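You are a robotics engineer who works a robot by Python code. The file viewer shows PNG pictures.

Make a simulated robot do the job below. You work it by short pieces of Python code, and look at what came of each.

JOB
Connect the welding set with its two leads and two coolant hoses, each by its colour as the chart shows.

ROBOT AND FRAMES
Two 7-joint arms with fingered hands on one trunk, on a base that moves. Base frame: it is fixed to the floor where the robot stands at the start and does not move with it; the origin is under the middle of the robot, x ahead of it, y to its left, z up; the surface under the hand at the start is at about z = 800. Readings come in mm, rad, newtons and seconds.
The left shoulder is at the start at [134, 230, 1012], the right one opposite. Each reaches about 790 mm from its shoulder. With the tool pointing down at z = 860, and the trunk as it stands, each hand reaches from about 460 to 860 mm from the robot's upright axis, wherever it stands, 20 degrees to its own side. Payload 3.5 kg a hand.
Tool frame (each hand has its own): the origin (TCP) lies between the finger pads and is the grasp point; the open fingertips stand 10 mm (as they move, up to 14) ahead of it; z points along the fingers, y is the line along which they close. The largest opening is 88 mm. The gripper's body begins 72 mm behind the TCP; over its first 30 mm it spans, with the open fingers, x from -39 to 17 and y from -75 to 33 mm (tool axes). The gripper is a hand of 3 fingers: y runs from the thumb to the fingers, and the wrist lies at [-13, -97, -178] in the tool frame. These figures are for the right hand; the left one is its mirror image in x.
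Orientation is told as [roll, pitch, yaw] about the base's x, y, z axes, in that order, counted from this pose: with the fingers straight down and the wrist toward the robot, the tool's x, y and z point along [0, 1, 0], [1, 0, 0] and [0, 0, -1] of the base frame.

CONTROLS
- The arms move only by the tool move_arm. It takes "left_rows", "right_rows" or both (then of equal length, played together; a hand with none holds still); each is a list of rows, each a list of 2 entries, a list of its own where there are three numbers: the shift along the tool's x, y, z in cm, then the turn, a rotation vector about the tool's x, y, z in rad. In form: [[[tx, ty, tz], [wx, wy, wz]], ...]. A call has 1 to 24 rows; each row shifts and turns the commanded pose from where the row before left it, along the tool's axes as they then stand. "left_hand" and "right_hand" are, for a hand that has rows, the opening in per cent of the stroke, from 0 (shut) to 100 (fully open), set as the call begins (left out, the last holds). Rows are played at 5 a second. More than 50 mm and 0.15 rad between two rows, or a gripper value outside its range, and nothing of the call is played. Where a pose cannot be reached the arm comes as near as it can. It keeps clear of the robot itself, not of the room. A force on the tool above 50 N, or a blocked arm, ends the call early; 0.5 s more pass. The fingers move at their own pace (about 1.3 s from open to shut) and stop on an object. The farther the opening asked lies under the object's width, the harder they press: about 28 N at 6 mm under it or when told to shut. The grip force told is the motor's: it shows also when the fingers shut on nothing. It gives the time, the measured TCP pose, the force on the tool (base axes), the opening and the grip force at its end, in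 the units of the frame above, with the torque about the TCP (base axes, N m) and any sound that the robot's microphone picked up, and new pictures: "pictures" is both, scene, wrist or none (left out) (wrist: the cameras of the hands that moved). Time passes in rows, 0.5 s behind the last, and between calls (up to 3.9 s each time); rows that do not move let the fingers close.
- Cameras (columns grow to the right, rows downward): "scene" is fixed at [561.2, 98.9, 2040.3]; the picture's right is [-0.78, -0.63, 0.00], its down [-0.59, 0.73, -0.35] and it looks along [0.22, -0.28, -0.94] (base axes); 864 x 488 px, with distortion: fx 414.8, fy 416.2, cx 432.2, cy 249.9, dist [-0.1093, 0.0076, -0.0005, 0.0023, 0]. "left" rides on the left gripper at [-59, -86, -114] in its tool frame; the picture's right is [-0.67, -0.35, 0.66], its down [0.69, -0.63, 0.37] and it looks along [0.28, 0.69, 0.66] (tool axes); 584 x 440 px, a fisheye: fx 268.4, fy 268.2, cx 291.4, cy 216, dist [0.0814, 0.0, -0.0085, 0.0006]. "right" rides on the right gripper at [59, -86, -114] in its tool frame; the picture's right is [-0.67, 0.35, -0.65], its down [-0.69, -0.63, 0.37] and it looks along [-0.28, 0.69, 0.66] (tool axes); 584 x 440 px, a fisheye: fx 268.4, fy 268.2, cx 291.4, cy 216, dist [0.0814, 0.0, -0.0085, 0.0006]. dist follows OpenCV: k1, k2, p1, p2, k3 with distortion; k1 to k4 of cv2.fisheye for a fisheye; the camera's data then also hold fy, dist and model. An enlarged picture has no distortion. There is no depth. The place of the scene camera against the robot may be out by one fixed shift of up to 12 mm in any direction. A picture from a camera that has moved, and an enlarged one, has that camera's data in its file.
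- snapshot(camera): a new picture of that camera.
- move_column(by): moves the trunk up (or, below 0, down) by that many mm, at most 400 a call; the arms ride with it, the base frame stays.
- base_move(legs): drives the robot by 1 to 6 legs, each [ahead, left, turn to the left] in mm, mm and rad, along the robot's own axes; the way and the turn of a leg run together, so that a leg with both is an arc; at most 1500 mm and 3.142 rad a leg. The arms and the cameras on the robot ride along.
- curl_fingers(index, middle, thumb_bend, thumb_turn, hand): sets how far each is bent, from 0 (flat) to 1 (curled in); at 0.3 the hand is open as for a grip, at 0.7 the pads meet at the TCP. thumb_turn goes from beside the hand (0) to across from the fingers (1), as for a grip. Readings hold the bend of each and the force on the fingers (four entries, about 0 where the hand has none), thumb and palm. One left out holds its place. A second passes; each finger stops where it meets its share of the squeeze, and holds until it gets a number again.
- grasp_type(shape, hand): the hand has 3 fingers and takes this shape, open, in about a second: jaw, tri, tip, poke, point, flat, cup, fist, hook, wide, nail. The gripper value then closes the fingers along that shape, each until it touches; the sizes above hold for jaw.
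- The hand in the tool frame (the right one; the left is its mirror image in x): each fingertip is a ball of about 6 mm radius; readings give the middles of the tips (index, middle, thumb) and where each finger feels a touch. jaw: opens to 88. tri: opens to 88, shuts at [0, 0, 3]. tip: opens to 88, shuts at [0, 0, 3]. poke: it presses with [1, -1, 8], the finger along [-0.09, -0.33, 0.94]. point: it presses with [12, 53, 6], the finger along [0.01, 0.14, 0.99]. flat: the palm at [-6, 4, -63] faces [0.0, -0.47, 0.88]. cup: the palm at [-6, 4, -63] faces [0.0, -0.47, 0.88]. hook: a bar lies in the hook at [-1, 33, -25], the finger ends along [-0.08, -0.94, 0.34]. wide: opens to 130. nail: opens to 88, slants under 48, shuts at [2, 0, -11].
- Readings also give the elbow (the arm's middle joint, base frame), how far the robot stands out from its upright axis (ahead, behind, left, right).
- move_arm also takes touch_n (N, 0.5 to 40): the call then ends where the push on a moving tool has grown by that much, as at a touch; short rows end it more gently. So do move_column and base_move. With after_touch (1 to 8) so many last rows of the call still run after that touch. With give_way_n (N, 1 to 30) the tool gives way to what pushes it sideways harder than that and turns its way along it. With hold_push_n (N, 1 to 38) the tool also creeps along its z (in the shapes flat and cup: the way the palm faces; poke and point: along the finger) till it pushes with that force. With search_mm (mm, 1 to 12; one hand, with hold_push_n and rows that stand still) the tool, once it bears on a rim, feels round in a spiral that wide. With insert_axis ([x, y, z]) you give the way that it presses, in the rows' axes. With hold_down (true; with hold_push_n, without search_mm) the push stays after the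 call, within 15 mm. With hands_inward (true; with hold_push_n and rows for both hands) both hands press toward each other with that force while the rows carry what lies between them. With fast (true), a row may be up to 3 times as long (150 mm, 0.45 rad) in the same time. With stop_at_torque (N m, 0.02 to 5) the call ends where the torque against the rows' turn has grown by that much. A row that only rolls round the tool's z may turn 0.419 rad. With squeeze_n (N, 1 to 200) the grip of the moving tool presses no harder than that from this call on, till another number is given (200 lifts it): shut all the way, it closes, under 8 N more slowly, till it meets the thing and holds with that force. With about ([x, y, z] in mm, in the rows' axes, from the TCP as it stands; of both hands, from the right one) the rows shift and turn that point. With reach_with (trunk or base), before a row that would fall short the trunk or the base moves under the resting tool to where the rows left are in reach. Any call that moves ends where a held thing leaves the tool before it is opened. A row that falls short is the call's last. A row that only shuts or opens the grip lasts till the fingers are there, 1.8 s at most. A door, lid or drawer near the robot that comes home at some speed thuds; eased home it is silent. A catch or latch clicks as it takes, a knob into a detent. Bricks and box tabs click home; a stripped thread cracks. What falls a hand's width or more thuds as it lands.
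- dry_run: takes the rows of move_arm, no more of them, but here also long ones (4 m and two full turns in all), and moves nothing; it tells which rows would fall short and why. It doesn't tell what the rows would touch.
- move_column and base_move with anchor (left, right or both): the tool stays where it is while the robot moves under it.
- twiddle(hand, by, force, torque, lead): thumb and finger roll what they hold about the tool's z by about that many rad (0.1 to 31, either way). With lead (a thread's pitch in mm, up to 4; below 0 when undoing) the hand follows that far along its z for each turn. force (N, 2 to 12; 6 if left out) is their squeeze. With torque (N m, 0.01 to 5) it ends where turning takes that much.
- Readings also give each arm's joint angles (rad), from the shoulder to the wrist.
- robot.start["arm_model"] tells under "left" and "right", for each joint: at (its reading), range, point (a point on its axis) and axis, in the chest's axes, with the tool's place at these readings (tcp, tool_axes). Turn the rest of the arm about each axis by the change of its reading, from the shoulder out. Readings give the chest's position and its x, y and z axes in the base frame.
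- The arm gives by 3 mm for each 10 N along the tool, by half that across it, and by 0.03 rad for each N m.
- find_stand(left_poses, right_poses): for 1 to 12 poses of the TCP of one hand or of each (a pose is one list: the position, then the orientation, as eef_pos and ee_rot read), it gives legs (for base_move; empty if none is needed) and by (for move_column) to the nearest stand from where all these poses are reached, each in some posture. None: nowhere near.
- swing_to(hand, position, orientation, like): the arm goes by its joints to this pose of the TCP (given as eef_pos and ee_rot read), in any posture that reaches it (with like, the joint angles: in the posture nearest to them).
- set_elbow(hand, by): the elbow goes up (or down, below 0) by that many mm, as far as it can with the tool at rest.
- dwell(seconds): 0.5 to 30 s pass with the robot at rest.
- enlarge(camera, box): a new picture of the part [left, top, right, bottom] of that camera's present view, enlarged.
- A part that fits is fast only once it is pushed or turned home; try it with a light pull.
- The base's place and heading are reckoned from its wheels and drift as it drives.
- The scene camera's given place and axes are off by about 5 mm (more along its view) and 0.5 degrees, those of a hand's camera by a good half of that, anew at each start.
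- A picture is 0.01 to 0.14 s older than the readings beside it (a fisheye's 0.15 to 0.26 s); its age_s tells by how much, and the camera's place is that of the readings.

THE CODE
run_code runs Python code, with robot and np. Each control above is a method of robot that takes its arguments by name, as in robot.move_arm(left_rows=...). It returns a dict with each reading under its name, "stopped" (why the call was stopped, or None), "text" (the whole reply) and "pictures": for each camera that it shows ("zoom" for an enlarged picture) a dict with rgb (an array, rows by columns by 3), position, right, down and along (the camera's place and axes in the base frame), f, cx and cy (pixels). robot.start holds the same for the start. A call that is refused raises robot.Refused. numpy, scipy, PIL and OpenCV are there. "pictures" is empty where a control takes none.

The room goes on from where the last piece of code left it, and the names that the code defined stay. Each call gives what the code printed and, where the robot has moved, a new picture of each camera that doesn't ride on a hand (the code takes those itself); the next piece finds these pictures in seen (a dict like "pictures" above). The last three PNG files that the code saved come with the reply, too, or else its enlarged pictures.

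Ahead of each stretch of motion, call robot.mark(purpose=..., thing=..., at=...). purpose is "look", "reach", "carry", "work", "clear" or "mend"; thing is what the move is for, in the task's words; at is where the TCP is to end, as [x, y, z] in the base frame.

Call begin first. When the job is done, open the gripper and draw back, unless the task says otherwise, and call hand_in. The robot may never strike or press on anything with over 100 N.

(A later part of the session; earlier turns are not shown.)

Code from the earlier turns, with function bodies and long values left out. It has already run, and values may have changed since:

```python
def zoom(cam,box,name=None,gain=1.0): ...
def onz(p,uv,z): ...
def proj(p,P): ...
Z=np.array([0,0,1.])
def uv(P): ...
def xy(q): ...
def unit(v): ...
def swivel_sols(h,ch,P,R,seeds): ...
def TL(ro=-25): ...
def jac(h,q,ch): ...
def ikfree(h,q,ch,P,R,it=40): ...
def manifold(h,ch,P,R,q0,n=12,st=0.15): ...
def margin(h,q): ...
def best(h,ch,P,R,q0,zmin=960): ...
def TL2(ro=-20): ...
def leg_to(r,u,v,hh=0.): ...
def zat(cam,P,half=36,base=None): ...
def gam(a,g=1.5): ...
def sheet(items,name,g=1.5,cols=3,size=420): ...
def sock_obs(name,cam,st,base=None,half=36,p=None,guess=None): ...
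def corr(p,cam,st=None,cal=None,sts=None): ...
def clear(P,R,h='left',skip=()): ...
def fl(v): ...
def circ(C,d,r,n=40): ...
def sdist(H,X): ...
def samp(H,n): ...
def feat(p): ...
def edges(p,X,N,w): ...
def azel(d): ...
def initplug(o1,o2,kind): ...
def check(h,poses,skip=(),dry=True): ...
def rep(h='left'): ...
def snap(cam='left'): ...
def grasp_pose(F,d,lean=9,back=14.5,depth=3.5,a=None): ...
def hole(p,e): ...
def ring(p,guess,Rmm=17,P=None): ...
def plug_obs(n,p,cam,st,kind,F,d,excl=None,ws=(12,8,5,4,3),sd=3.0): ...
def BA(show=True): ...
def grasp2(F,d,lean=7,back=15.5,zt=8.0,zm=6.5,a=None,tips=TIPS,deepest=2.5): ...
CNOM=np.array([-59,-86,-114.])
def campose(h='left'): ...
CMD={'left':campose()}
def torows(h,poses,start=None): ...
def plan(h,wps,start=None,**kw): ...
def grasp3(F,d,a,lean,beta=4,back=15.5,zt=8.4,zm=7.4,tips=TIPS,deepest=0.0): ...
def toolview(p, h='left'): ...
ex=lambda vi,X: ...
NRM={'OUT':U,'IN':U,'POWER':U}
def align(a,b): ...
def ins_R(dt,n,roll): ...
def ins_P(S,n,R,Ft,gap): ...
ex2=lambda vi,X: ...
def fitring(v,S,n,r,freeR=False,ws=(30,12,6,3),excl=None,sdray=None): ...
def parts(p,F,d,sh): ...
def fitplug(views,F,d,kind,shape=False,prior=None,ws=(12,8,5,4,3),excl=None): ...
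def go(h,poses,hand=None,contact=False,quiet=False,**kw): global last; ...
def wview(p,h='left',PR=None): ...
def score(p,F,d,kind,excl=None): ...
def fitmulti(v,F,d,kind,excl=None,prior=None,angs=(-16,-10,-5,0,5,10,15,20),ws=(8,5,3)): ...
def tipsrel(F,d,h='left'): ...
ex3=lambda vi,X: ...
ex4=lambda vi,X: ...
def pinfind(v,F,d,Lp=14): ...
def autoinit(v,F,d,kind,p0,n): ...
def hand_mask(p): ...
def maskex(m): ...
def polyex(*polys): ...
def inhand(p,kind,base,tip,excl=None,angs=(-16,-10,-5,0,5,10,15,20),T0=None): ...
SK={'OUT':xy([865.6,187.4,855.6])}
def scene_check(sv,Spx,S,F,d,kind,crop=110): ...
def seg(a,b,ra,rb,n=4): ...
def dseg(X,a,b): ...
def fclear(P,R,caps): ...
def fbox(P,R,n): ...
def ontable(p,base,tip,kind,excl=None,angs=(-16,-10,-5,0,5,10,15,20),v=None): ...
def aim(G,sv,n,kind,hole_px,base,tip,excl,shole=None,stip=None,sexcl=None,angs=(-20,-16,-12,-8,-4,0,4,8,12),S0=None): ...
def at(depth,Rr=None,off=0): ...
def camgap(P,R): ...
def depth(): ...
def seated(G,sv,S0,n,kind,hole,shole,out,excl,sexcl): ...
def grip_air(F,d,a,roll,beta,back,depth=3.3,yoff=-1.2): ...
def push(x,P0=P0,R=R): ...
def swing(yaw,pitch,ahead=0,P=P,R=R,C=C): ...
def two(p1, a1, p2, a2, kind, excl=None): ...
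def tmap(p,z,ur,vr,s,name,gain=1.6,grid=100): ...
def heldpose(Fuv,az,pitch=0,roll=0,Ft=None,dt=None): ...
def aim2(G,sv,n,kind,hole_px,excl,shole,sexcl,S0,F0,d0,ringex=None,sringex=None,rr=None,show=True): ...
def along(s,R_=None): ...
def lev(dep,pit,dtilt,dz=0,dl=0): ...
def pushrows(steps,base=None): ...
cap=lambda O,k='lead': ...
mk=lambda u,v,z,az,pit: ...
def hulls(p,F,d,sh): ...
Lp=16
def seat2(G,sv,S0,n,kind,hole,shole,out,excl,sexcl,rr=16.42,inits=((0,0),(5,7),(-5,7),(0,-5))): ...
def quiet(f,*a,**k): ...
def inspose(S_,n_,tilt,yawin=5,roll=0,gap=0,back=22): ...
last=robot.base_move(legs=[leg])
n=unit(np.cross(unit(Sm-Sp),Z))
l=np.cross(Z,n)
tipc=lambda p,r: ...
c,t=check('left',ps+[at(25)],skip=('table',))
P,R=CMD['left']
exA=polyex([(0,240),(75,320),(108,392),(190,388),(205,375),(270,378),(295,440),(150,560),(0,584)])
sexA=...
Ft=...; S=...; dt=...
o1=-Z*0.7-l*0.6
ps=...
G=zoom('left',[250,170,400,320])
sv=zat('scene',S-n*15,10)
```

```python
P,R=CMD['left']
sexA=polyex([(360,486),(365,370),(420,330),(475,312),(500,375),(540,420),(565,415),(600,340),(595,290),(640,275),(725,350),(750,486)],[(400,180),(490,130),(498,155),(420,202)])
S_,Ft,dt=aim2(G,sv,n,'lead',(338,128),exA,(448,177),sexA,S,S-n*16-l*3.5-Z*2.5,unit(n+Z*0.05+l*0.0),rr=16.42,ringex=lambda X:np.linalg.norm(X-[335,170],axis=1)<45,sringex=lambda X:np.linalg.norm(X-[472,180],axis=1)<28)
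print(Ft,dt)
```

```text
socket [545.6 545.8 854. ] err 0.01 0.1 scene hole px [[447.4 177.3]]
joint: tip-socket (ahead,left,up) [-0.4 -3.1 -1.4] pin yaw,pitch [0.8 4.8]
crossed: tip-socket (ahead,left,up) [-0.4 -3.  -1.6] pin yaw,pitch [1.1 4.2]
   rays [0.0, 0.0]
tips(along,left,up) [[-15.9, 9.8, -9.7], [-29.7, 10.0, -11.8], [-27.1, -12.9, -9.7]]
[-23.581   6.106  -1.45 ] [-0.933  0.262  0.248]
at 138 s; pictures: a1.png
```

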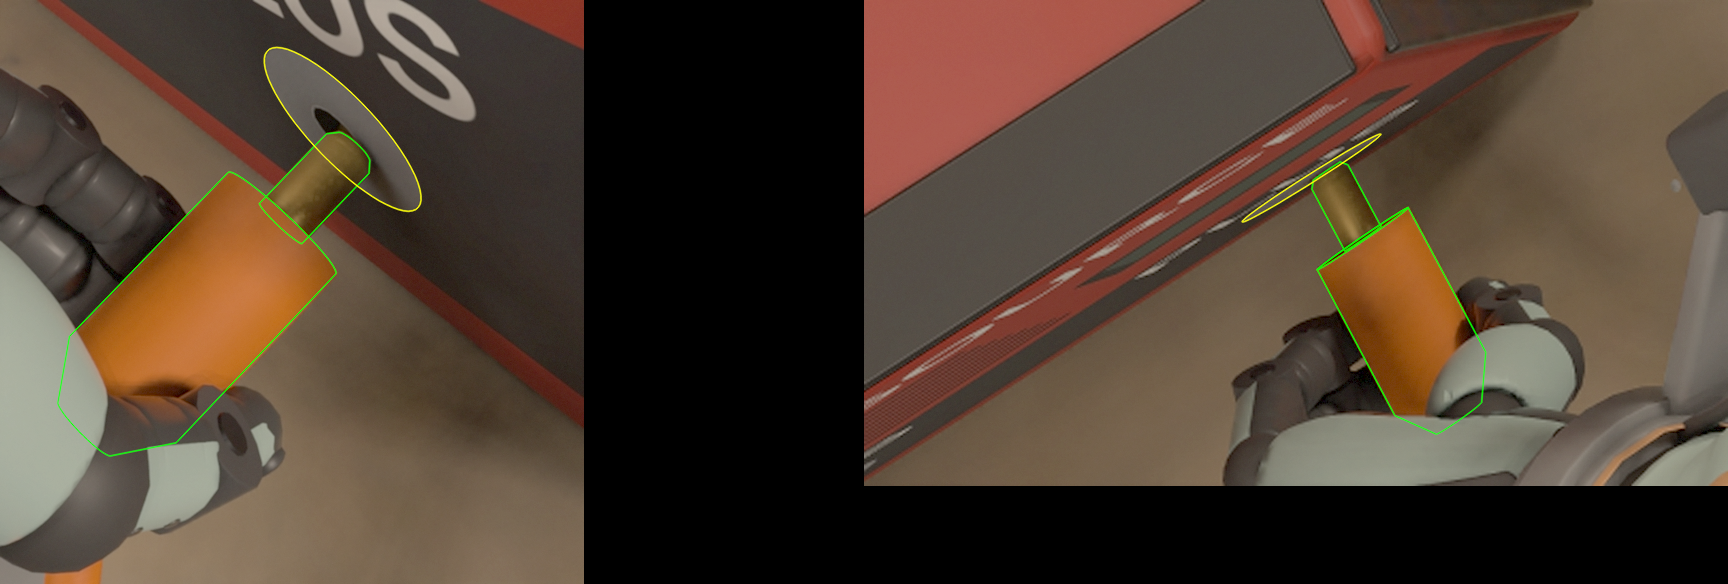

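```python
S=S_; gc=Ft-dt*24; B0=CMD['left']
ps=pushrows([(-0.8,1.2,0.7,0),(-0.8,2.4,1.4,0),(-0.3,3.1,1.7,0),(1.2,3.3,1.9,0),(3.5,3.3,2.3,0),(6,3.3,2.9,0),(8.5,3.3,3.4,0)],B0)
go('left',ps,contact=True,touch_n=4)
G=zoom('left',[250,170,400,320]); sv=zat('scene',S-n*15,10); sheet([G,sv],'b.png',1.8)
```

```text
t 140.2 stopped: stopped in row 6 (left hand): the force on the tool changed by as much as was asked; the commanded pose now lies on the row's line, as far along as the tool got | tcp [508.7 545.3 845.2] F [-0.2 -0.5 -1.1] gap 14.1 grip 9.7
   tips [[-3.5, 10.8, 1.7], [8.9, 5.6, 2.3], [-0.7, -13.4, 1.5]] ff [5.6, 0.8, 0.0, 0.1, 7.1, 0.0] q [2.157, 1.957, -2.1, 1.496, -2.065, 0.888, -1.962] elbow [ 160.  344. 1075.]
    left_touch : [[-5.8, 8.6, -0.1], [6.4, 3.2, -1.5], [0.1, -12.4, -4.6]]
    left joints allow a turn about the tool's z of : [0.524, -1.571]
    stopped in row 6 (left hand) : the force on the tool changed by as much as was asked; the commanded pose now lies on the row's line, as far along as the tool got
   miss [-6.9  0.9  0.2] [ 0.    0.   -0.23]
at 140 s; pictures: scene, b.png
```

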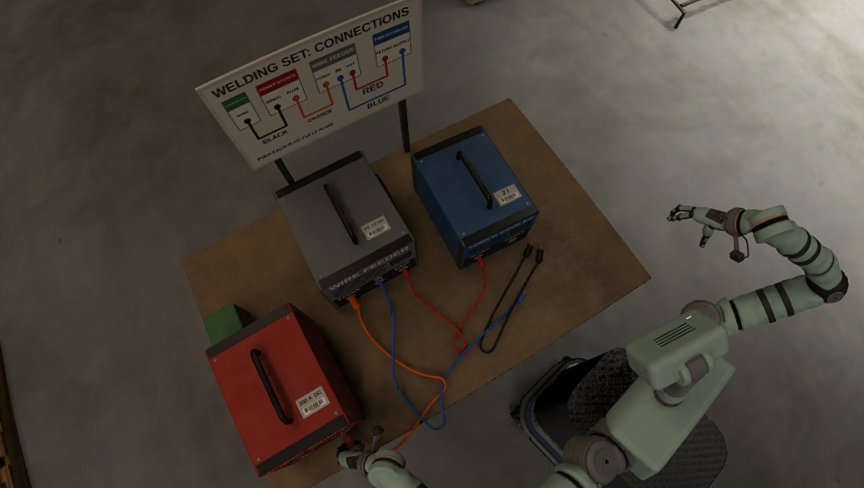

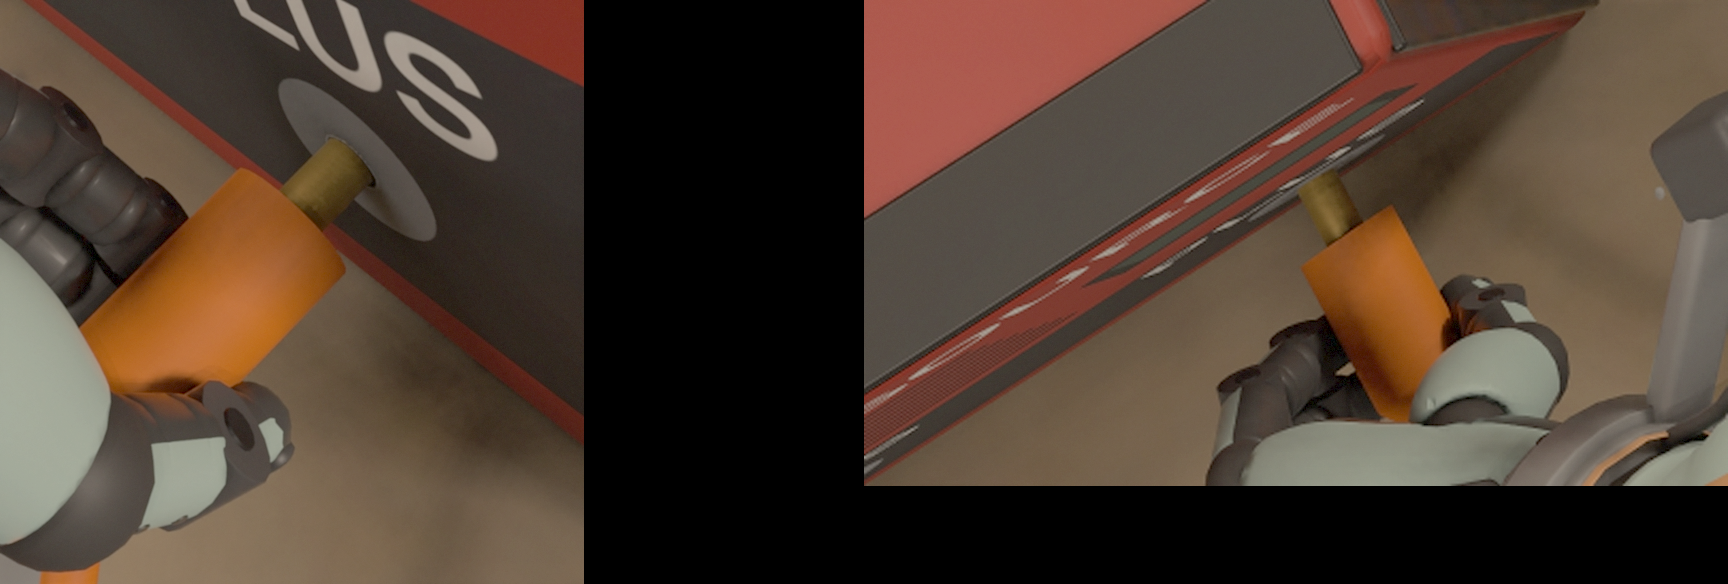

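```python
sexA=polyex([(340,486),(350,380),(405,330),(462,310),(488,375),(520,425),(548,422),(585,340),(578,290),(620,270),(710,350),(750,486)])
S2,F,d=seat2(G,sv,S,n,'lead',(352,160),(454,177),13,exA,sexA)
```

```text
[169, 47, 169, 79]
socket [545.6 546.3 854.6] face (ahead,left,up) [-13.4   0.2  -0.4] yaw,pitch [1.6 1.3] err 0.1
tips (plug axes) [[-17.4, 9.9, -8.7], [-30.0, 8.1, -13.2], [-26.7, -12.6, -9.3]]
at 140 s; pictures: a1.png
```

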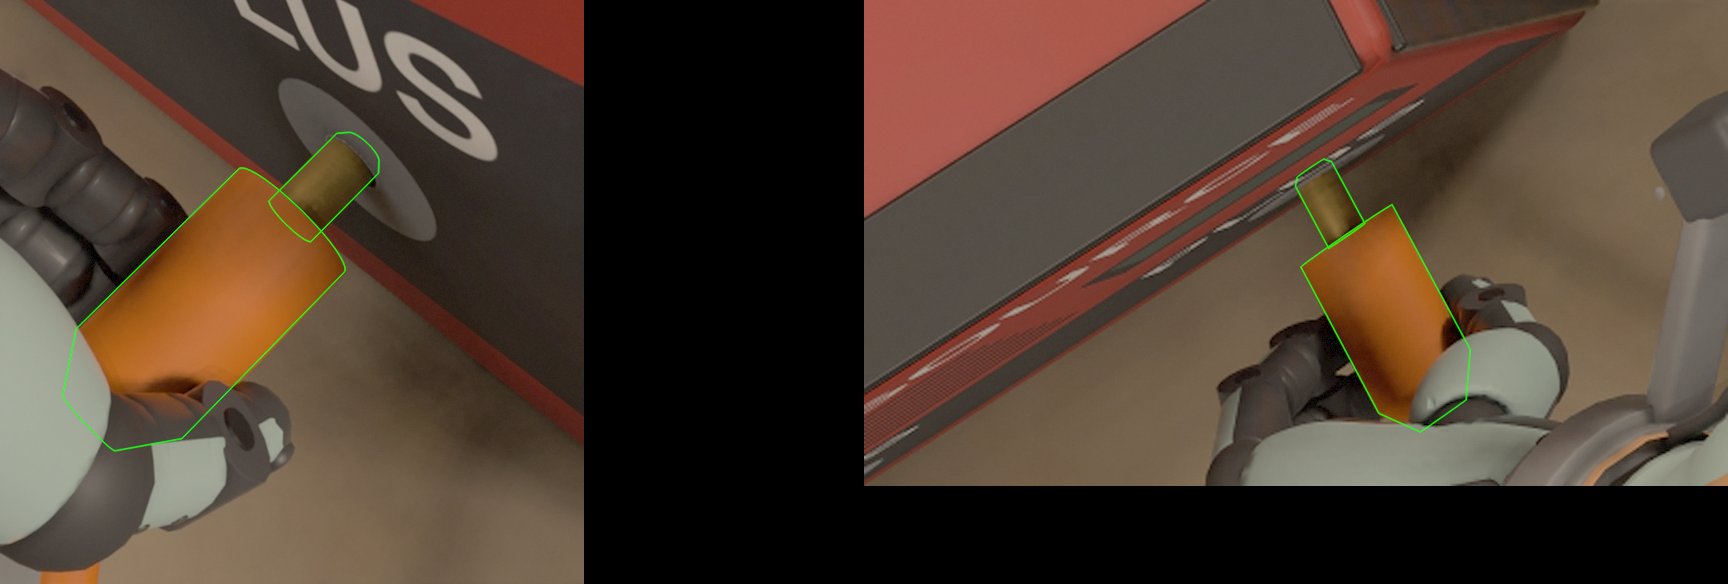

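```python
robot.mark(purpose='work',thing='press the orange lead plug home in PLUS',at=fl(CMD['left'][0]+n*14))
B0=CMD['left']; gc=B0[1].T@(F-d*24-B0[0])
ps=pushrows([(2.3,0,0.2,0),(4.6,0,0.3,0),(7,-0.2,0.3,0),(8.5,-0.3,0.2,0)],B0)
go('left',ps,contact=True,touch_n=9)
if not last['stopped']: CMD['left']=ps[-1]
G=zoom('left',[250,170,400,320]); sv=zat('scene',S-n*15,10); sheet([G,sv],'b.png',1.8)
```

```text
t 141.5 stopped: None | tcp [514.3 545.8 845.3] F [-4.5  0.9 -2.4] gap 14.0 grip 9.7
   tips [[-3.5, 10.8, 1.7], [8.9, 5.6, 2.3], [-0.8, -12.5, 2.0]] ff [6.2, 1.0, 0.0, 0.0, 7.0, 0.0] q [2.15, 1.93, -2.1, 1.477, -2.056, 0.883, -1.951] elbow [ 169.  344. 1075.]
    left_touch : [[-6.0, 8.9, -0.1], [6.8, 3.6, -1.7], [0.1, -12.4, -4.3]]
    left joints allow a turn about the tool's z of : [0.524, -1.396]
   miss [-2.2  0.6 -1. ] [-0.05  0.03  0.11]
at 141 s; pictures: scene, b.png
```

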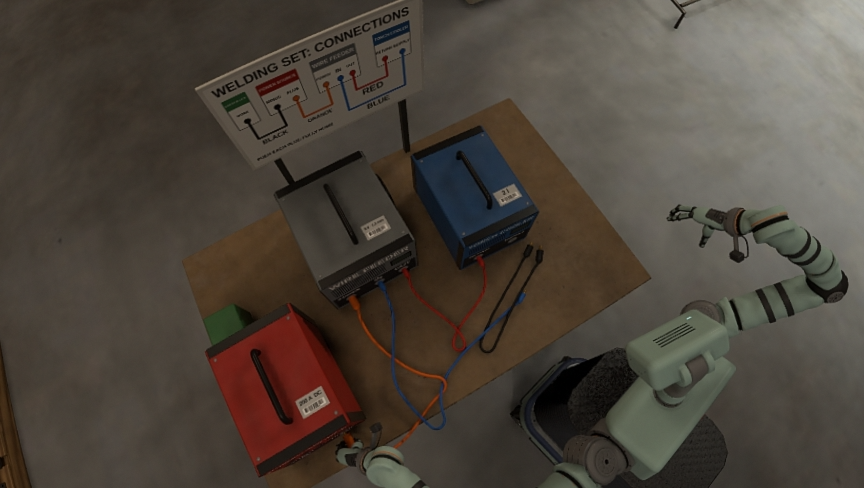

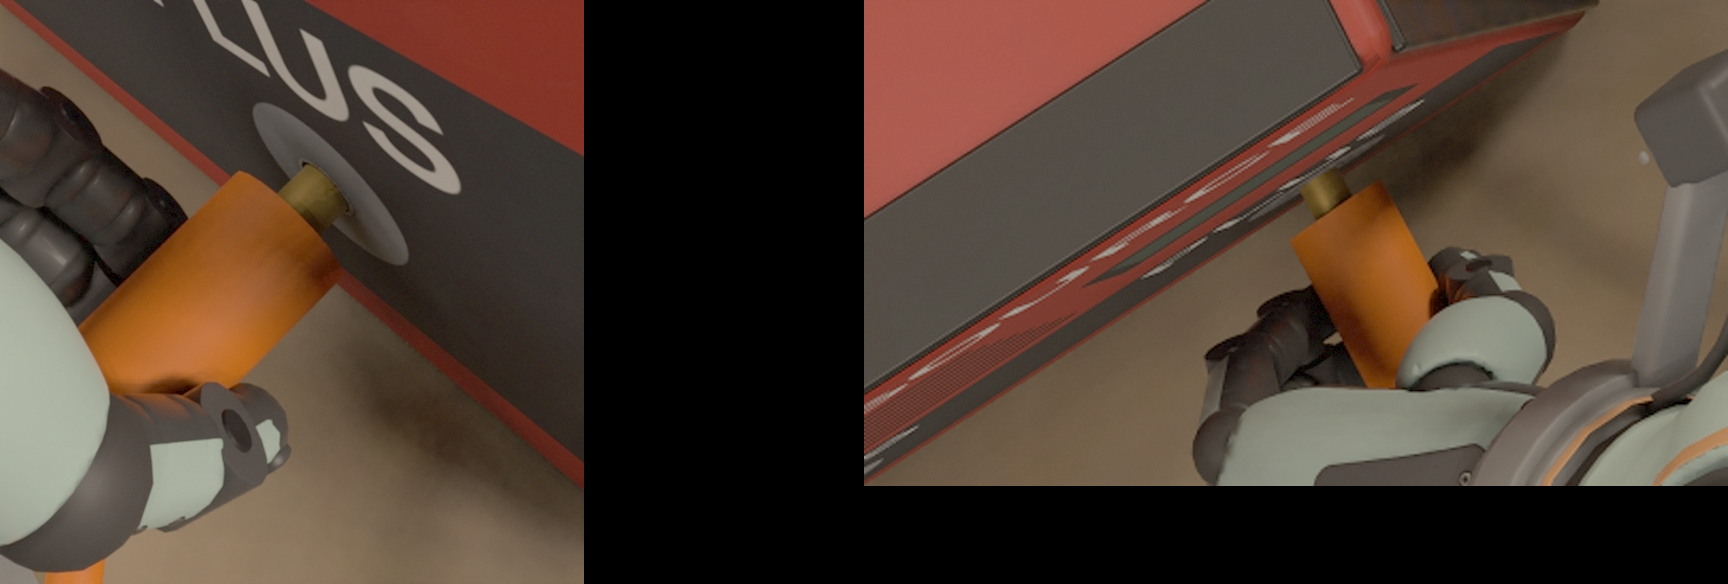

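```python
sexA=polyex([(330,486),(340,350),(395,305),(452,282),(478,350),(505,392),(535,392),(572,312),(566,262),(608,242),(700,320),(750,486)])
S2,F,d=seat2(G,sv,S,n,'lead',(326,188),(454,177),8.5,exA,sexA)
```

```text
[147, 136, 121, 49]
socket [546.4 547.  853.6] face (ahead,left,up) [-8.3 -0.2 -0.2] yaw,pitch [1.6 0.7] err 0.1
tips (plug axes) [[-16.9, 10.1, -9.0], [-29.5, 8.2, -13.6], [-25.7, -11.6, -10.0]]
at 141 s; pictures: a1.png
```

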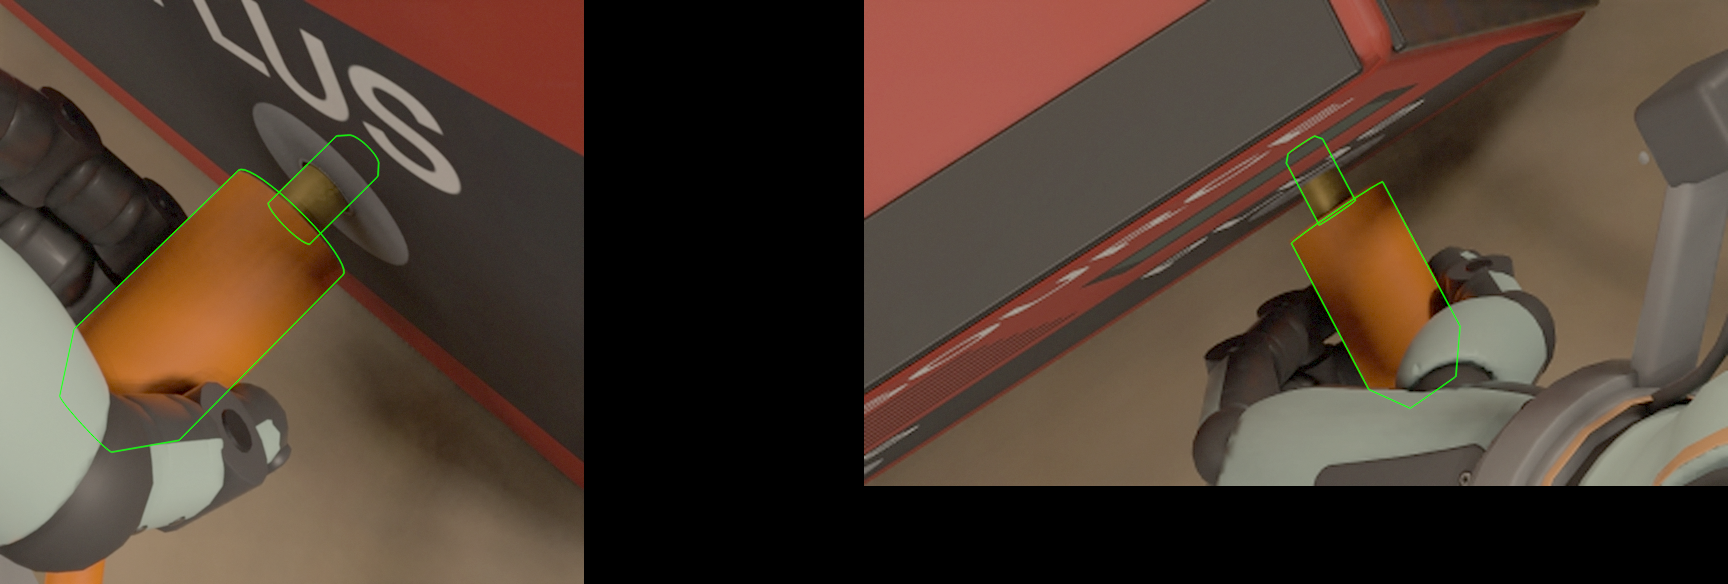

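```python
B0=CMD['left']; gc=B0[1].T@(F-d*24-B0[0])
st=[(0.3,0,-0.4,0)]+[(0.3+2.4*k,-0.25*k,-0.5-0.3*k,0.45*k) for k in range(1,8)]
ps=pushrows(st,B0); print([camgap(*p) for p in ps],uv(ps[-1][0]+ps[-1][1]@CNOM))
go('left',ps,hand=0,contact=True,touch_n=22,squeeze_n=22)
if not last['stopped']: CMD['left']=ps[-1]
G=zoom('left',[250,170,400,320]); sv=zat('scene',S-n*15,10); sheet([G,sv],'b.png',1.8)
```

```text
[22.6, 19.5, 16.4, 13.3, 10.2, 7.1, 4.0, 0.8] [536.909 456.502 970.292]
t 143.6 stopped: None | tcp [526.8 545.5 839.7] F [-20.1  -3.6  -6.8] gap 8.8 grip 21.9
   tips [[-4.7, 6.5, 1.1], [7.7, 0.3, 1.2], [3.7, -7.1, 0.1]] ff [11.9, 0.0, 0.0, 0.0, 18.1, 0.0] q [2.124, 1.864, -2.101, 1.445, -2.08, 0.906, -1.852] elbow [ 185.  346. 1080.]
    left_touch : [[-5.4, 9.7, -6.1], None, [4.2, -8.4, -9.9]]
    left joints allow a turn about the tool's z of : [0.524, -1.396]
   miss [-7.   0.5 -3.6] [-0.43  0.06  0.46]
at 144 s; pictures: scene, b.png
```

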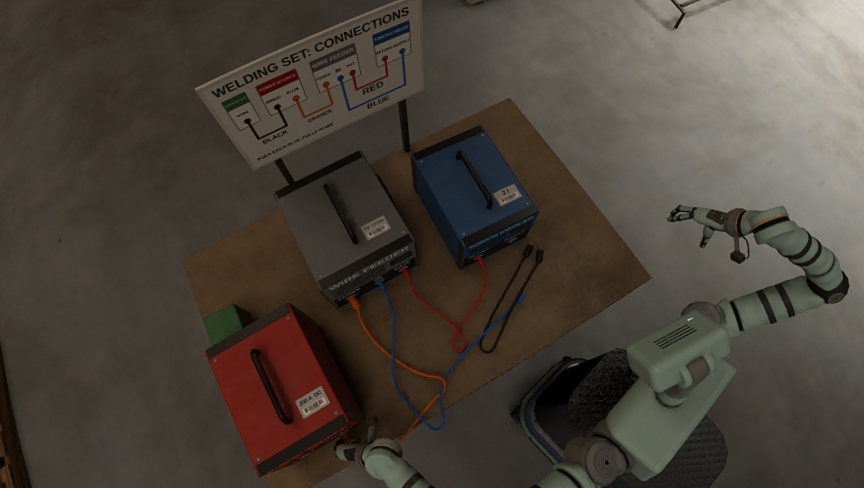

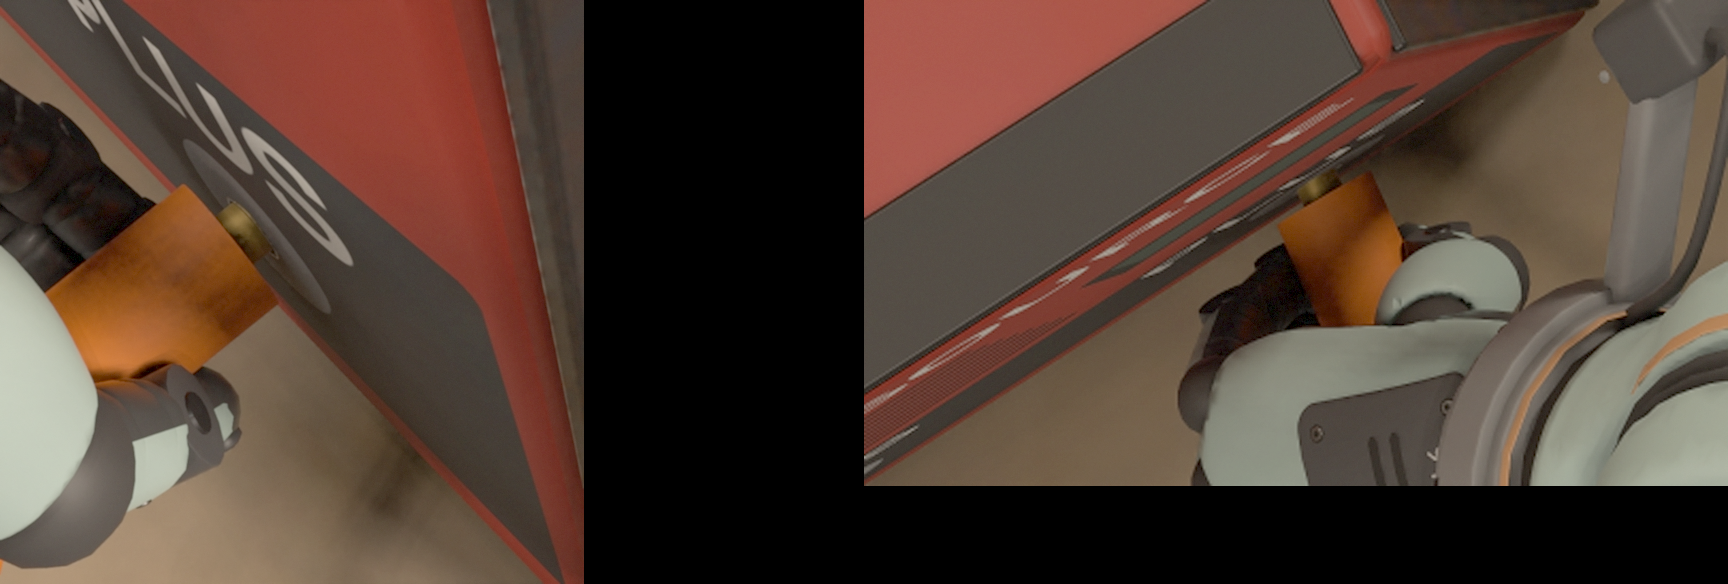

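```python
exD=polyex([(0,250),(50,295),(95,380),(160,366),(215,364),(245,420),(130,540),(0,584)])
sexD=polyex([(310,486),(320,330),(385,260),(425,238),(452,322),(518,325),(540,255),(538,225),(600,220),(690,300),(750,486)])
S2,F,d=seat2(G,sv,S,n,'lead',(252,230),(454,177),5,exD,sexD,inits=((0,0),(-4,-4),(-3,0),(0,-5)))
```

```text
[105, 105, 105, 105]
socket [545.5 546.8 853.1] face (ahead,left,up) [-4.3  0.7 -0.1] yaw,pitch [-2.7  0.5] err 0.11
tips (plug axes) [[-8.7, 3.0, -12.9], [-21.1, -1.6, -17.0], [-18.8, -9.3, -14.6]]
at 144 s; pictures: a1.png
```

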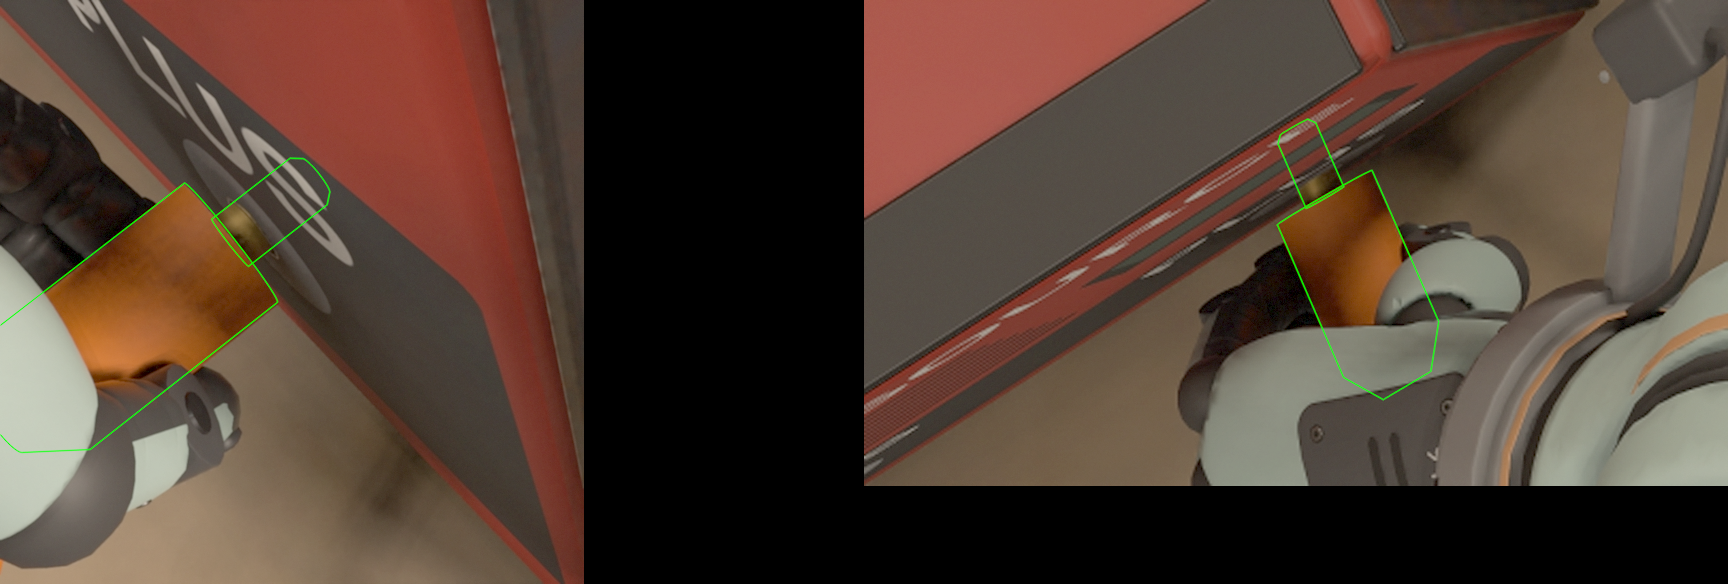

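```python
B1=CMD['left']
ps=pushrows([(0.4,-1.3,-0.5,0.6),(1.0,-2.6,-1.0,1.2),(2.2,-3.6,-1.3,1.8)],B1)
go('left',ps,contact=True,touch_n=12)
if not last['stopped']: CMD['left']=ps[-1]
G=zoom('left',[250,170,400,320]); sv=zat('scene',S-n*15,10); sheet([G,sv],'b.png',1.8)
```

```text
t 144.7 stopped: None | tcp [531.6 541.6 840.6] F [-12.7   0.9  -2.4] gap 7.0 grip 22.1
   tips [[-1.3, 6.8, 2.4], [10.0, 0.4, 1.2], [4.5, -5.1, -0.7]] ff [12.4, 0.1, 0.0, 0.0, 15.5, 0.0] q [2.124, 1.852, -2.098, 1.457, -2.128, 0.937, -1.798] elbow [ 191.  343. 1080.]
    left_touch : [[-1.6, 11.3, -6.7], None, [4.1, -6.1, -8.5]]
    left joints allow a turn about the tool's z of : [0.524, -1.396]
    heard : snap
   miss [-4.8  1.8 -1.9] [ 0.   -0.    0.26]
at 145 s; pictures: scene, b.png
```

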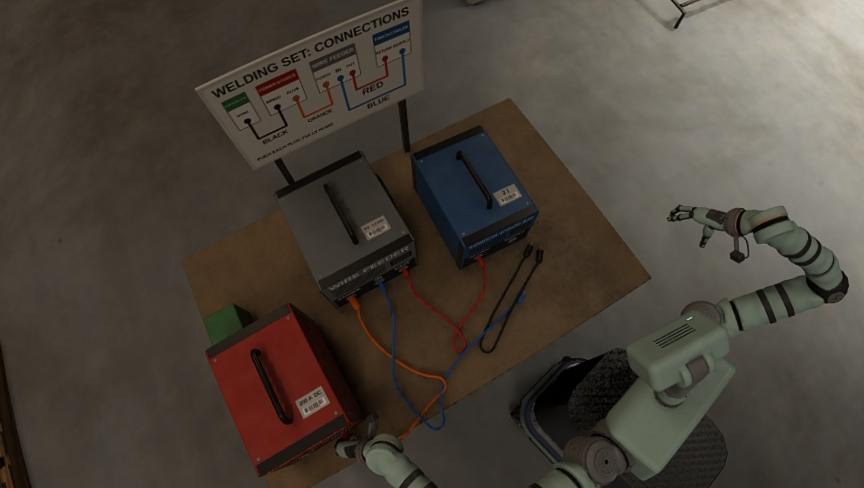

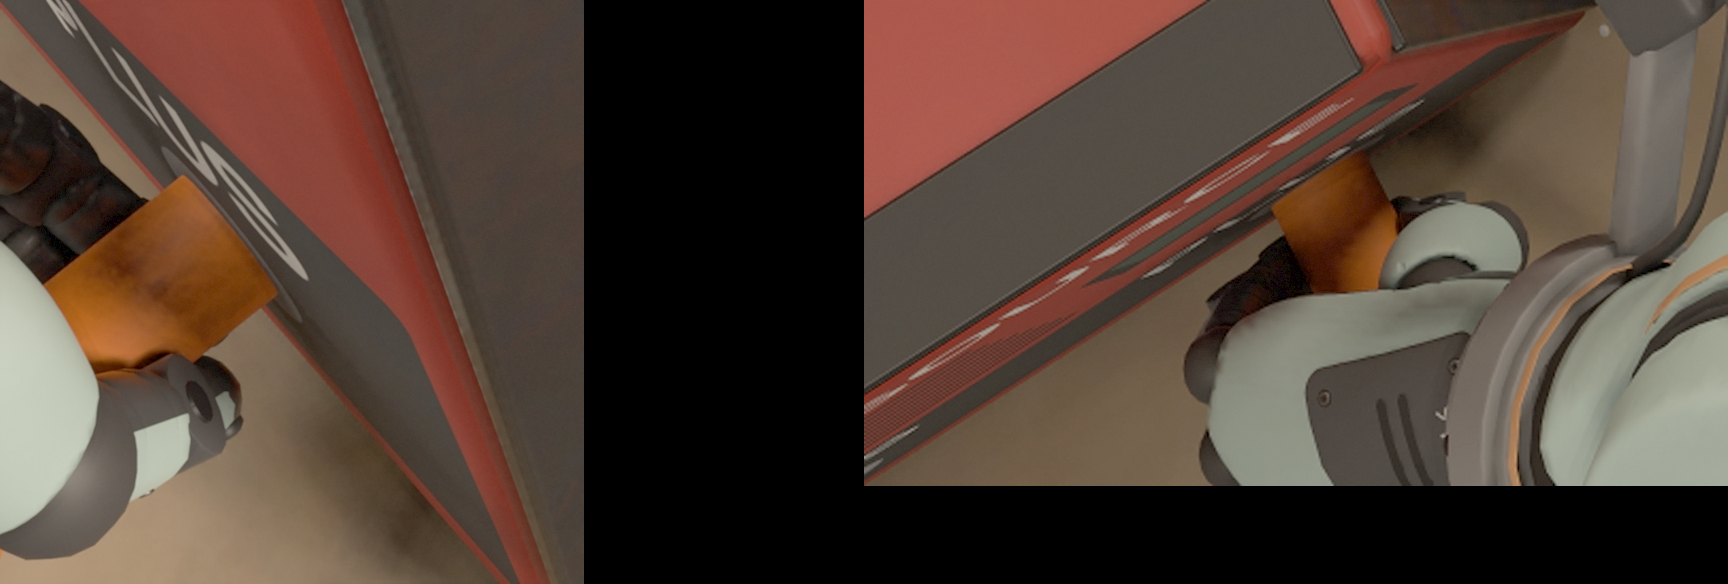

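```python
robot.mark(purpose='work',thing='light pull on the orange plug in PLUS',at=fl(CMD['left'][0]-n*11))
SK['PLUS']=S.copy(); NRM['PLUS']=n.copy(); B1=CMD['left']
ps=pushrows([(-4,0.6,0,-0.3),(-8,1.2,0,-0.6),(-11,1.5,0,-0.8),(-11,1.5,0,-0.8),(-11,1.5,0,-0.8)],B1)
go('left',ps,contact=True); CMD['left']=ps[-1]
G=zoom('left',[250,170,400,320]); sv=zat('scene',S-n*15,10); sheet([G,sv],'b.png',1.8)
z1=zoom('scene',[420,235,640,359]); sheet([z1],'c.png',1.8)
z2=zoom('scene',[300,280,620,460]); sheet([z2],'d.png',1.8)
```

```text
t 146.0 stopped: None | tcp [524.1 543.2 837.8] F [-0.2  3.3 -5. ] gap 4.4 grip 22.2
   tips [[-8.0, 8.1, 3.3], [9.2, -2.1, 0.6], [-1.3, -4.2, 0.0]] ff [20.7, 0.9, 0.0, 0.0, 18.9, 0.1] q [2.124, 1.883, -2.091, 1.477, -2.126, 0.937, -1.82] elbow [ 183.  341. 1077.]
    left_mean force : [1.82, 1.91, -3.7]
    left_touch : [[-10.7, 14.7, -10.0], [8.3, 8.9, -12.6], [-1.9, -6.7, -10.7]]
    right_mean force : [-0.26, 0.05, -0.38]
    left joints allow a turn about the tool's z of : [0.524, -1.396]
   miss [-0.7  1.4 -3.7] [-0.17  0.29  0.66]
at 146 s; pictures: scene, b.png, c.png, d.png
```

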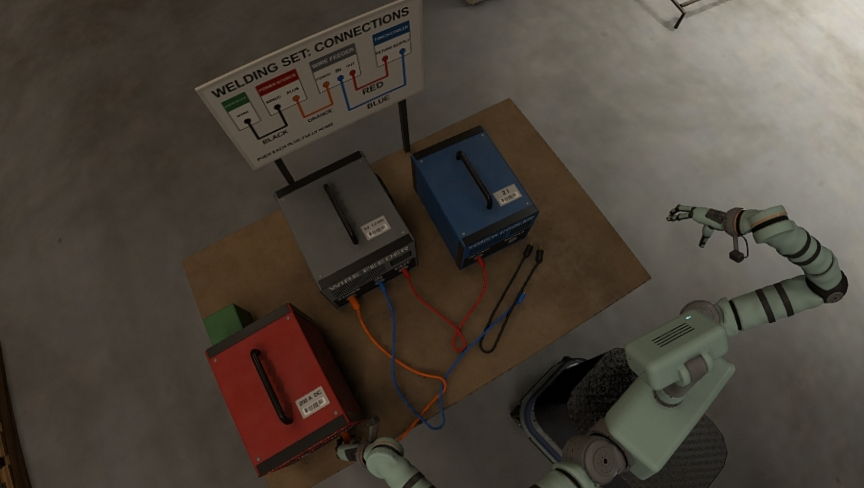

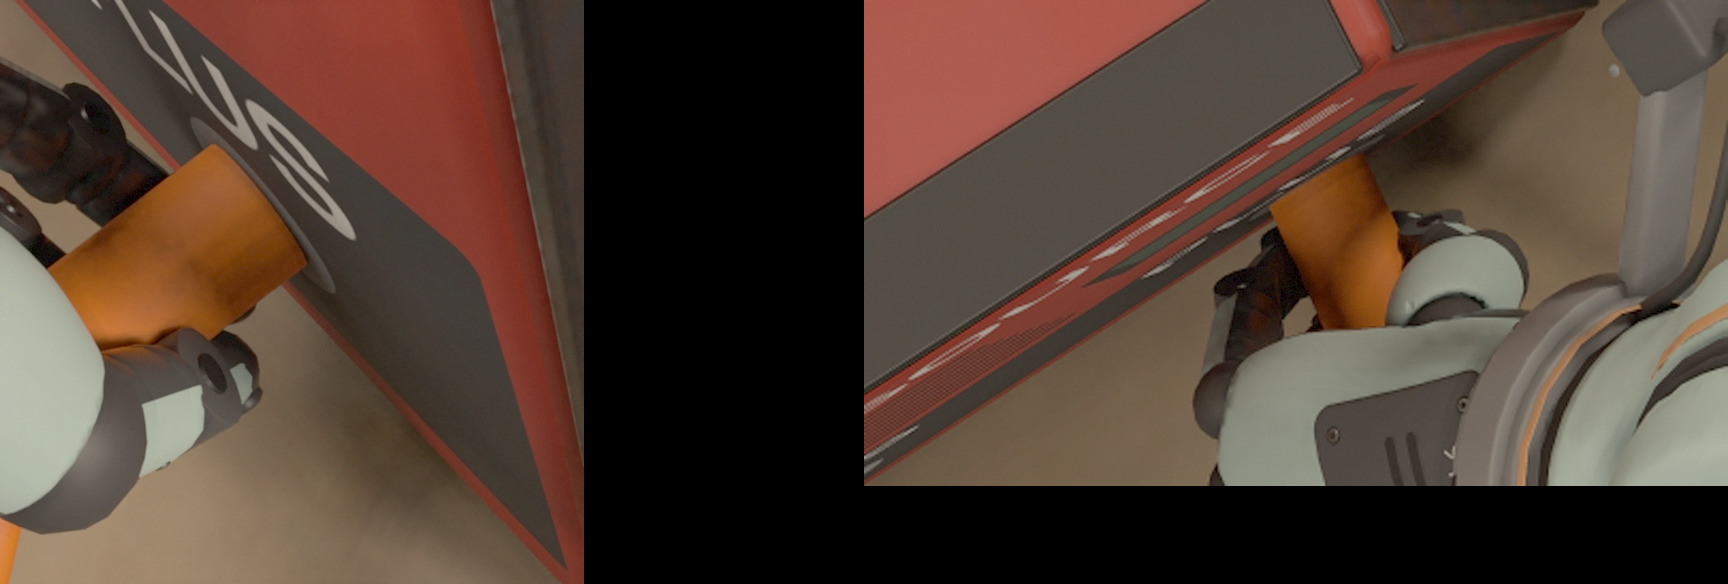

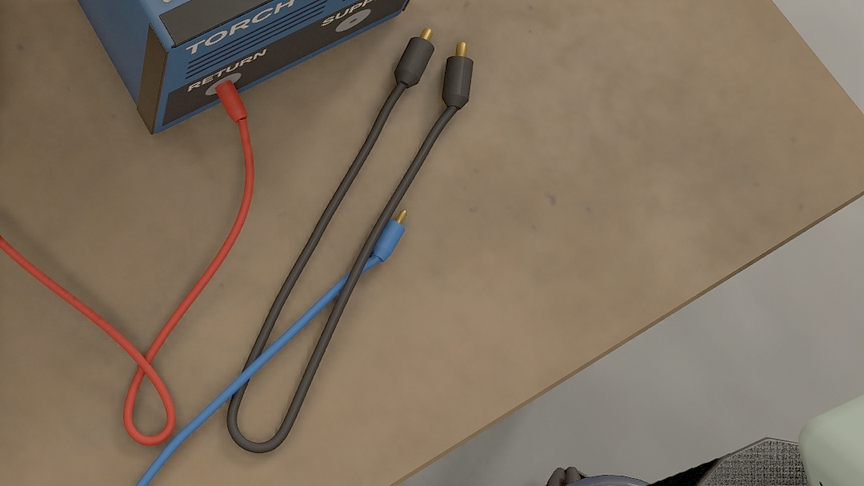

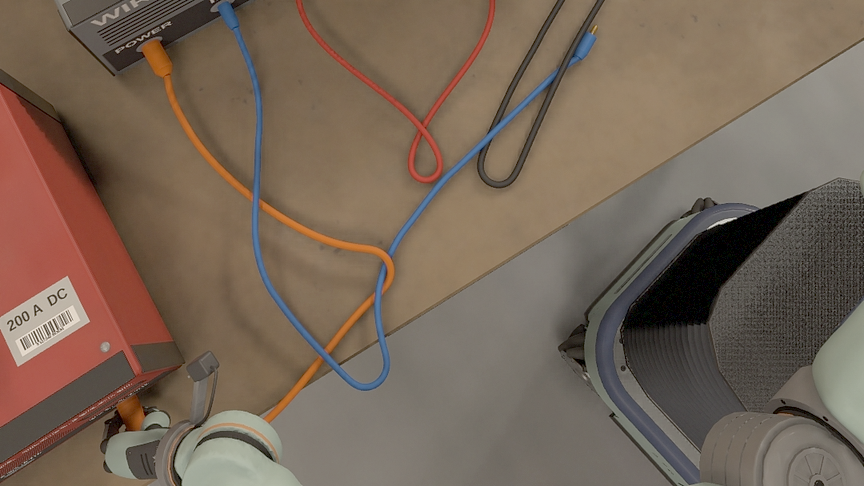

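```python
ps=pushrows([(-16,2.2,-0.7,-0.8)]*4,B1)
go('left',ps,contact=True); CMD['left']=ps[-1]
G=zoom('left',[250,170,400,320])
so=zat('scene',xy([725,-205,810]),13); ro=zat('right',xy([725,-205,810]),30)
sheet([x for x in (G,so,ro) if x is not None],'b.png',1.9)
```

```text
t 146.8 stopped: None | tcp [522.4 542.3 837.6] F [ 8.7  2.8 -2.1] gap 5.2 grip 22.5
   tips [[-7.1, 7.3, 1.8], [9.2, -2.1, 0.6], [-1.2, -3.1, -0.1]] ff [17.2, 1.7, 0.1, 0.1, 17.0, 0.0] q [2.124, 1.894, -2.086, 1.487, -2.131, 0.934, -1.824] elbow [ 180.  343. 1078.]
    left_mean force : [8.33, 0.51, -2.26]
    left_touch : [[-9.2, 14.8, -9.7], [6.1, 10.2, -13.4], [-0.7, -6.0, -11.6]]
    right_mean force : [0.09, -0.13, -0.11]
    left joints allow a turn about the tool's z of : [0.524, -1.396]
   miss [ 3.2  0.2 -2.6] [-0.06  0.23  0.26]
at 147 s; pictures: scene
```

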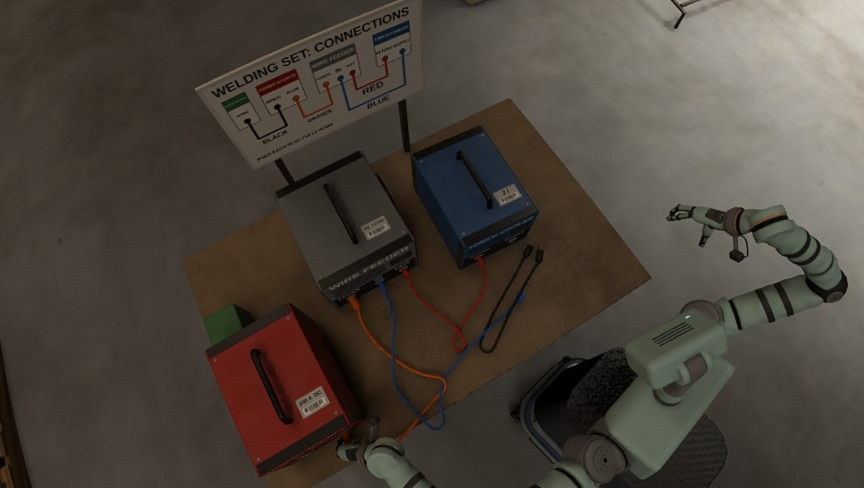

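```python
sheet([G,so],'a1.png',1.9); print(ro is None)
if ro is not None: sheet([ro],'c.png',1.7)
```

```text
False
at 147 s; pictures: a1.png, c.png
```

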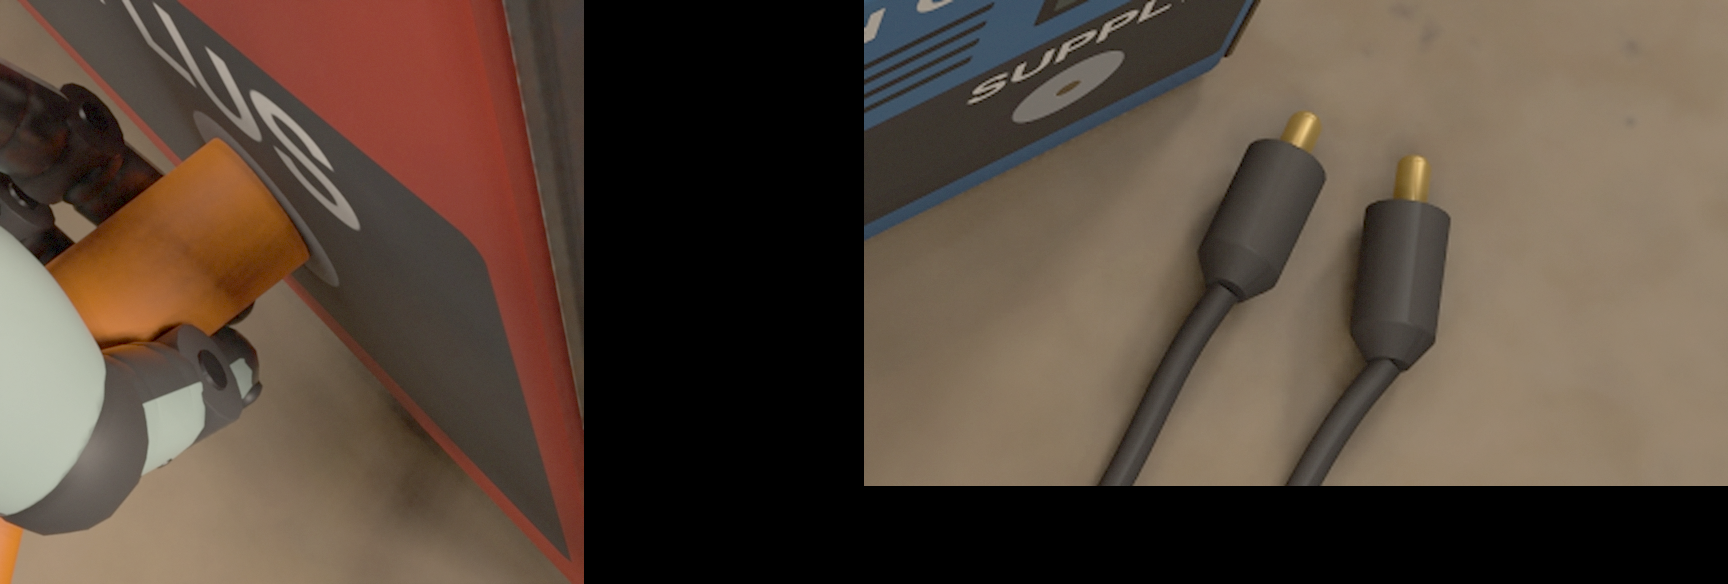

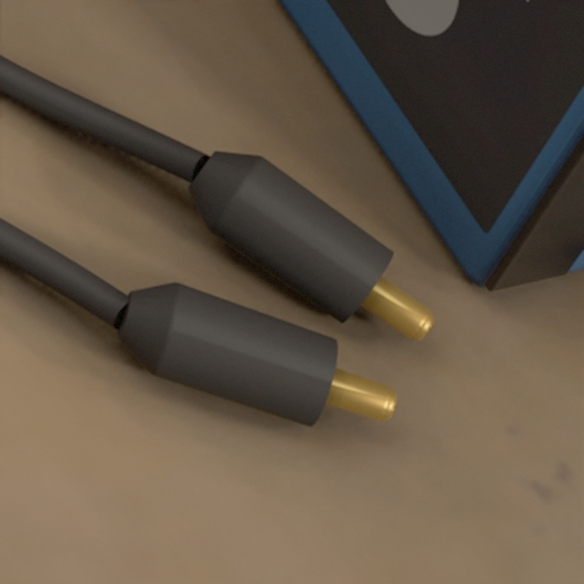

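```python
vr=corr(ro,'right'); vs=corr(so,'scene')
F1,d1,i1=two(vs,((442,118),(368,290)),vr,((428,326),(200,168)),'lead')
F2,d2,i2=two(vs,((550,160),(532,362)),vr,((392,404),(122,312)),'lead')
print('right cam on table',uv(onz(vr,proj(vr,F1)[0],811)).round(1),uv(onz(vr,proj(vr,F2)[0],811)).round(1),'scene on table',uv(onz(vs,proj(vs,F1)[0],811)).round(1),uv(onz(vs,proj(vs,F2)[0],811)).round(1))
sheet([i2[0],i2[1]],'a1.png',1.8)
```

```text
[ 745.6 -201.4  809.6] (-58.2, -7.0) [0.9, 0.9]
[ 717.8 -220.7  809.8] (-42.2, 0.3) [0.8, 0.8]
right cam on table [ 744.5 -202.1  811. ] [ 716.9 -221.3  811. ] scene on table [ 745.3 -200.8  811. ] [ 717.6 -220.2  811. ]
at 147 s; pictures: a1.png
```

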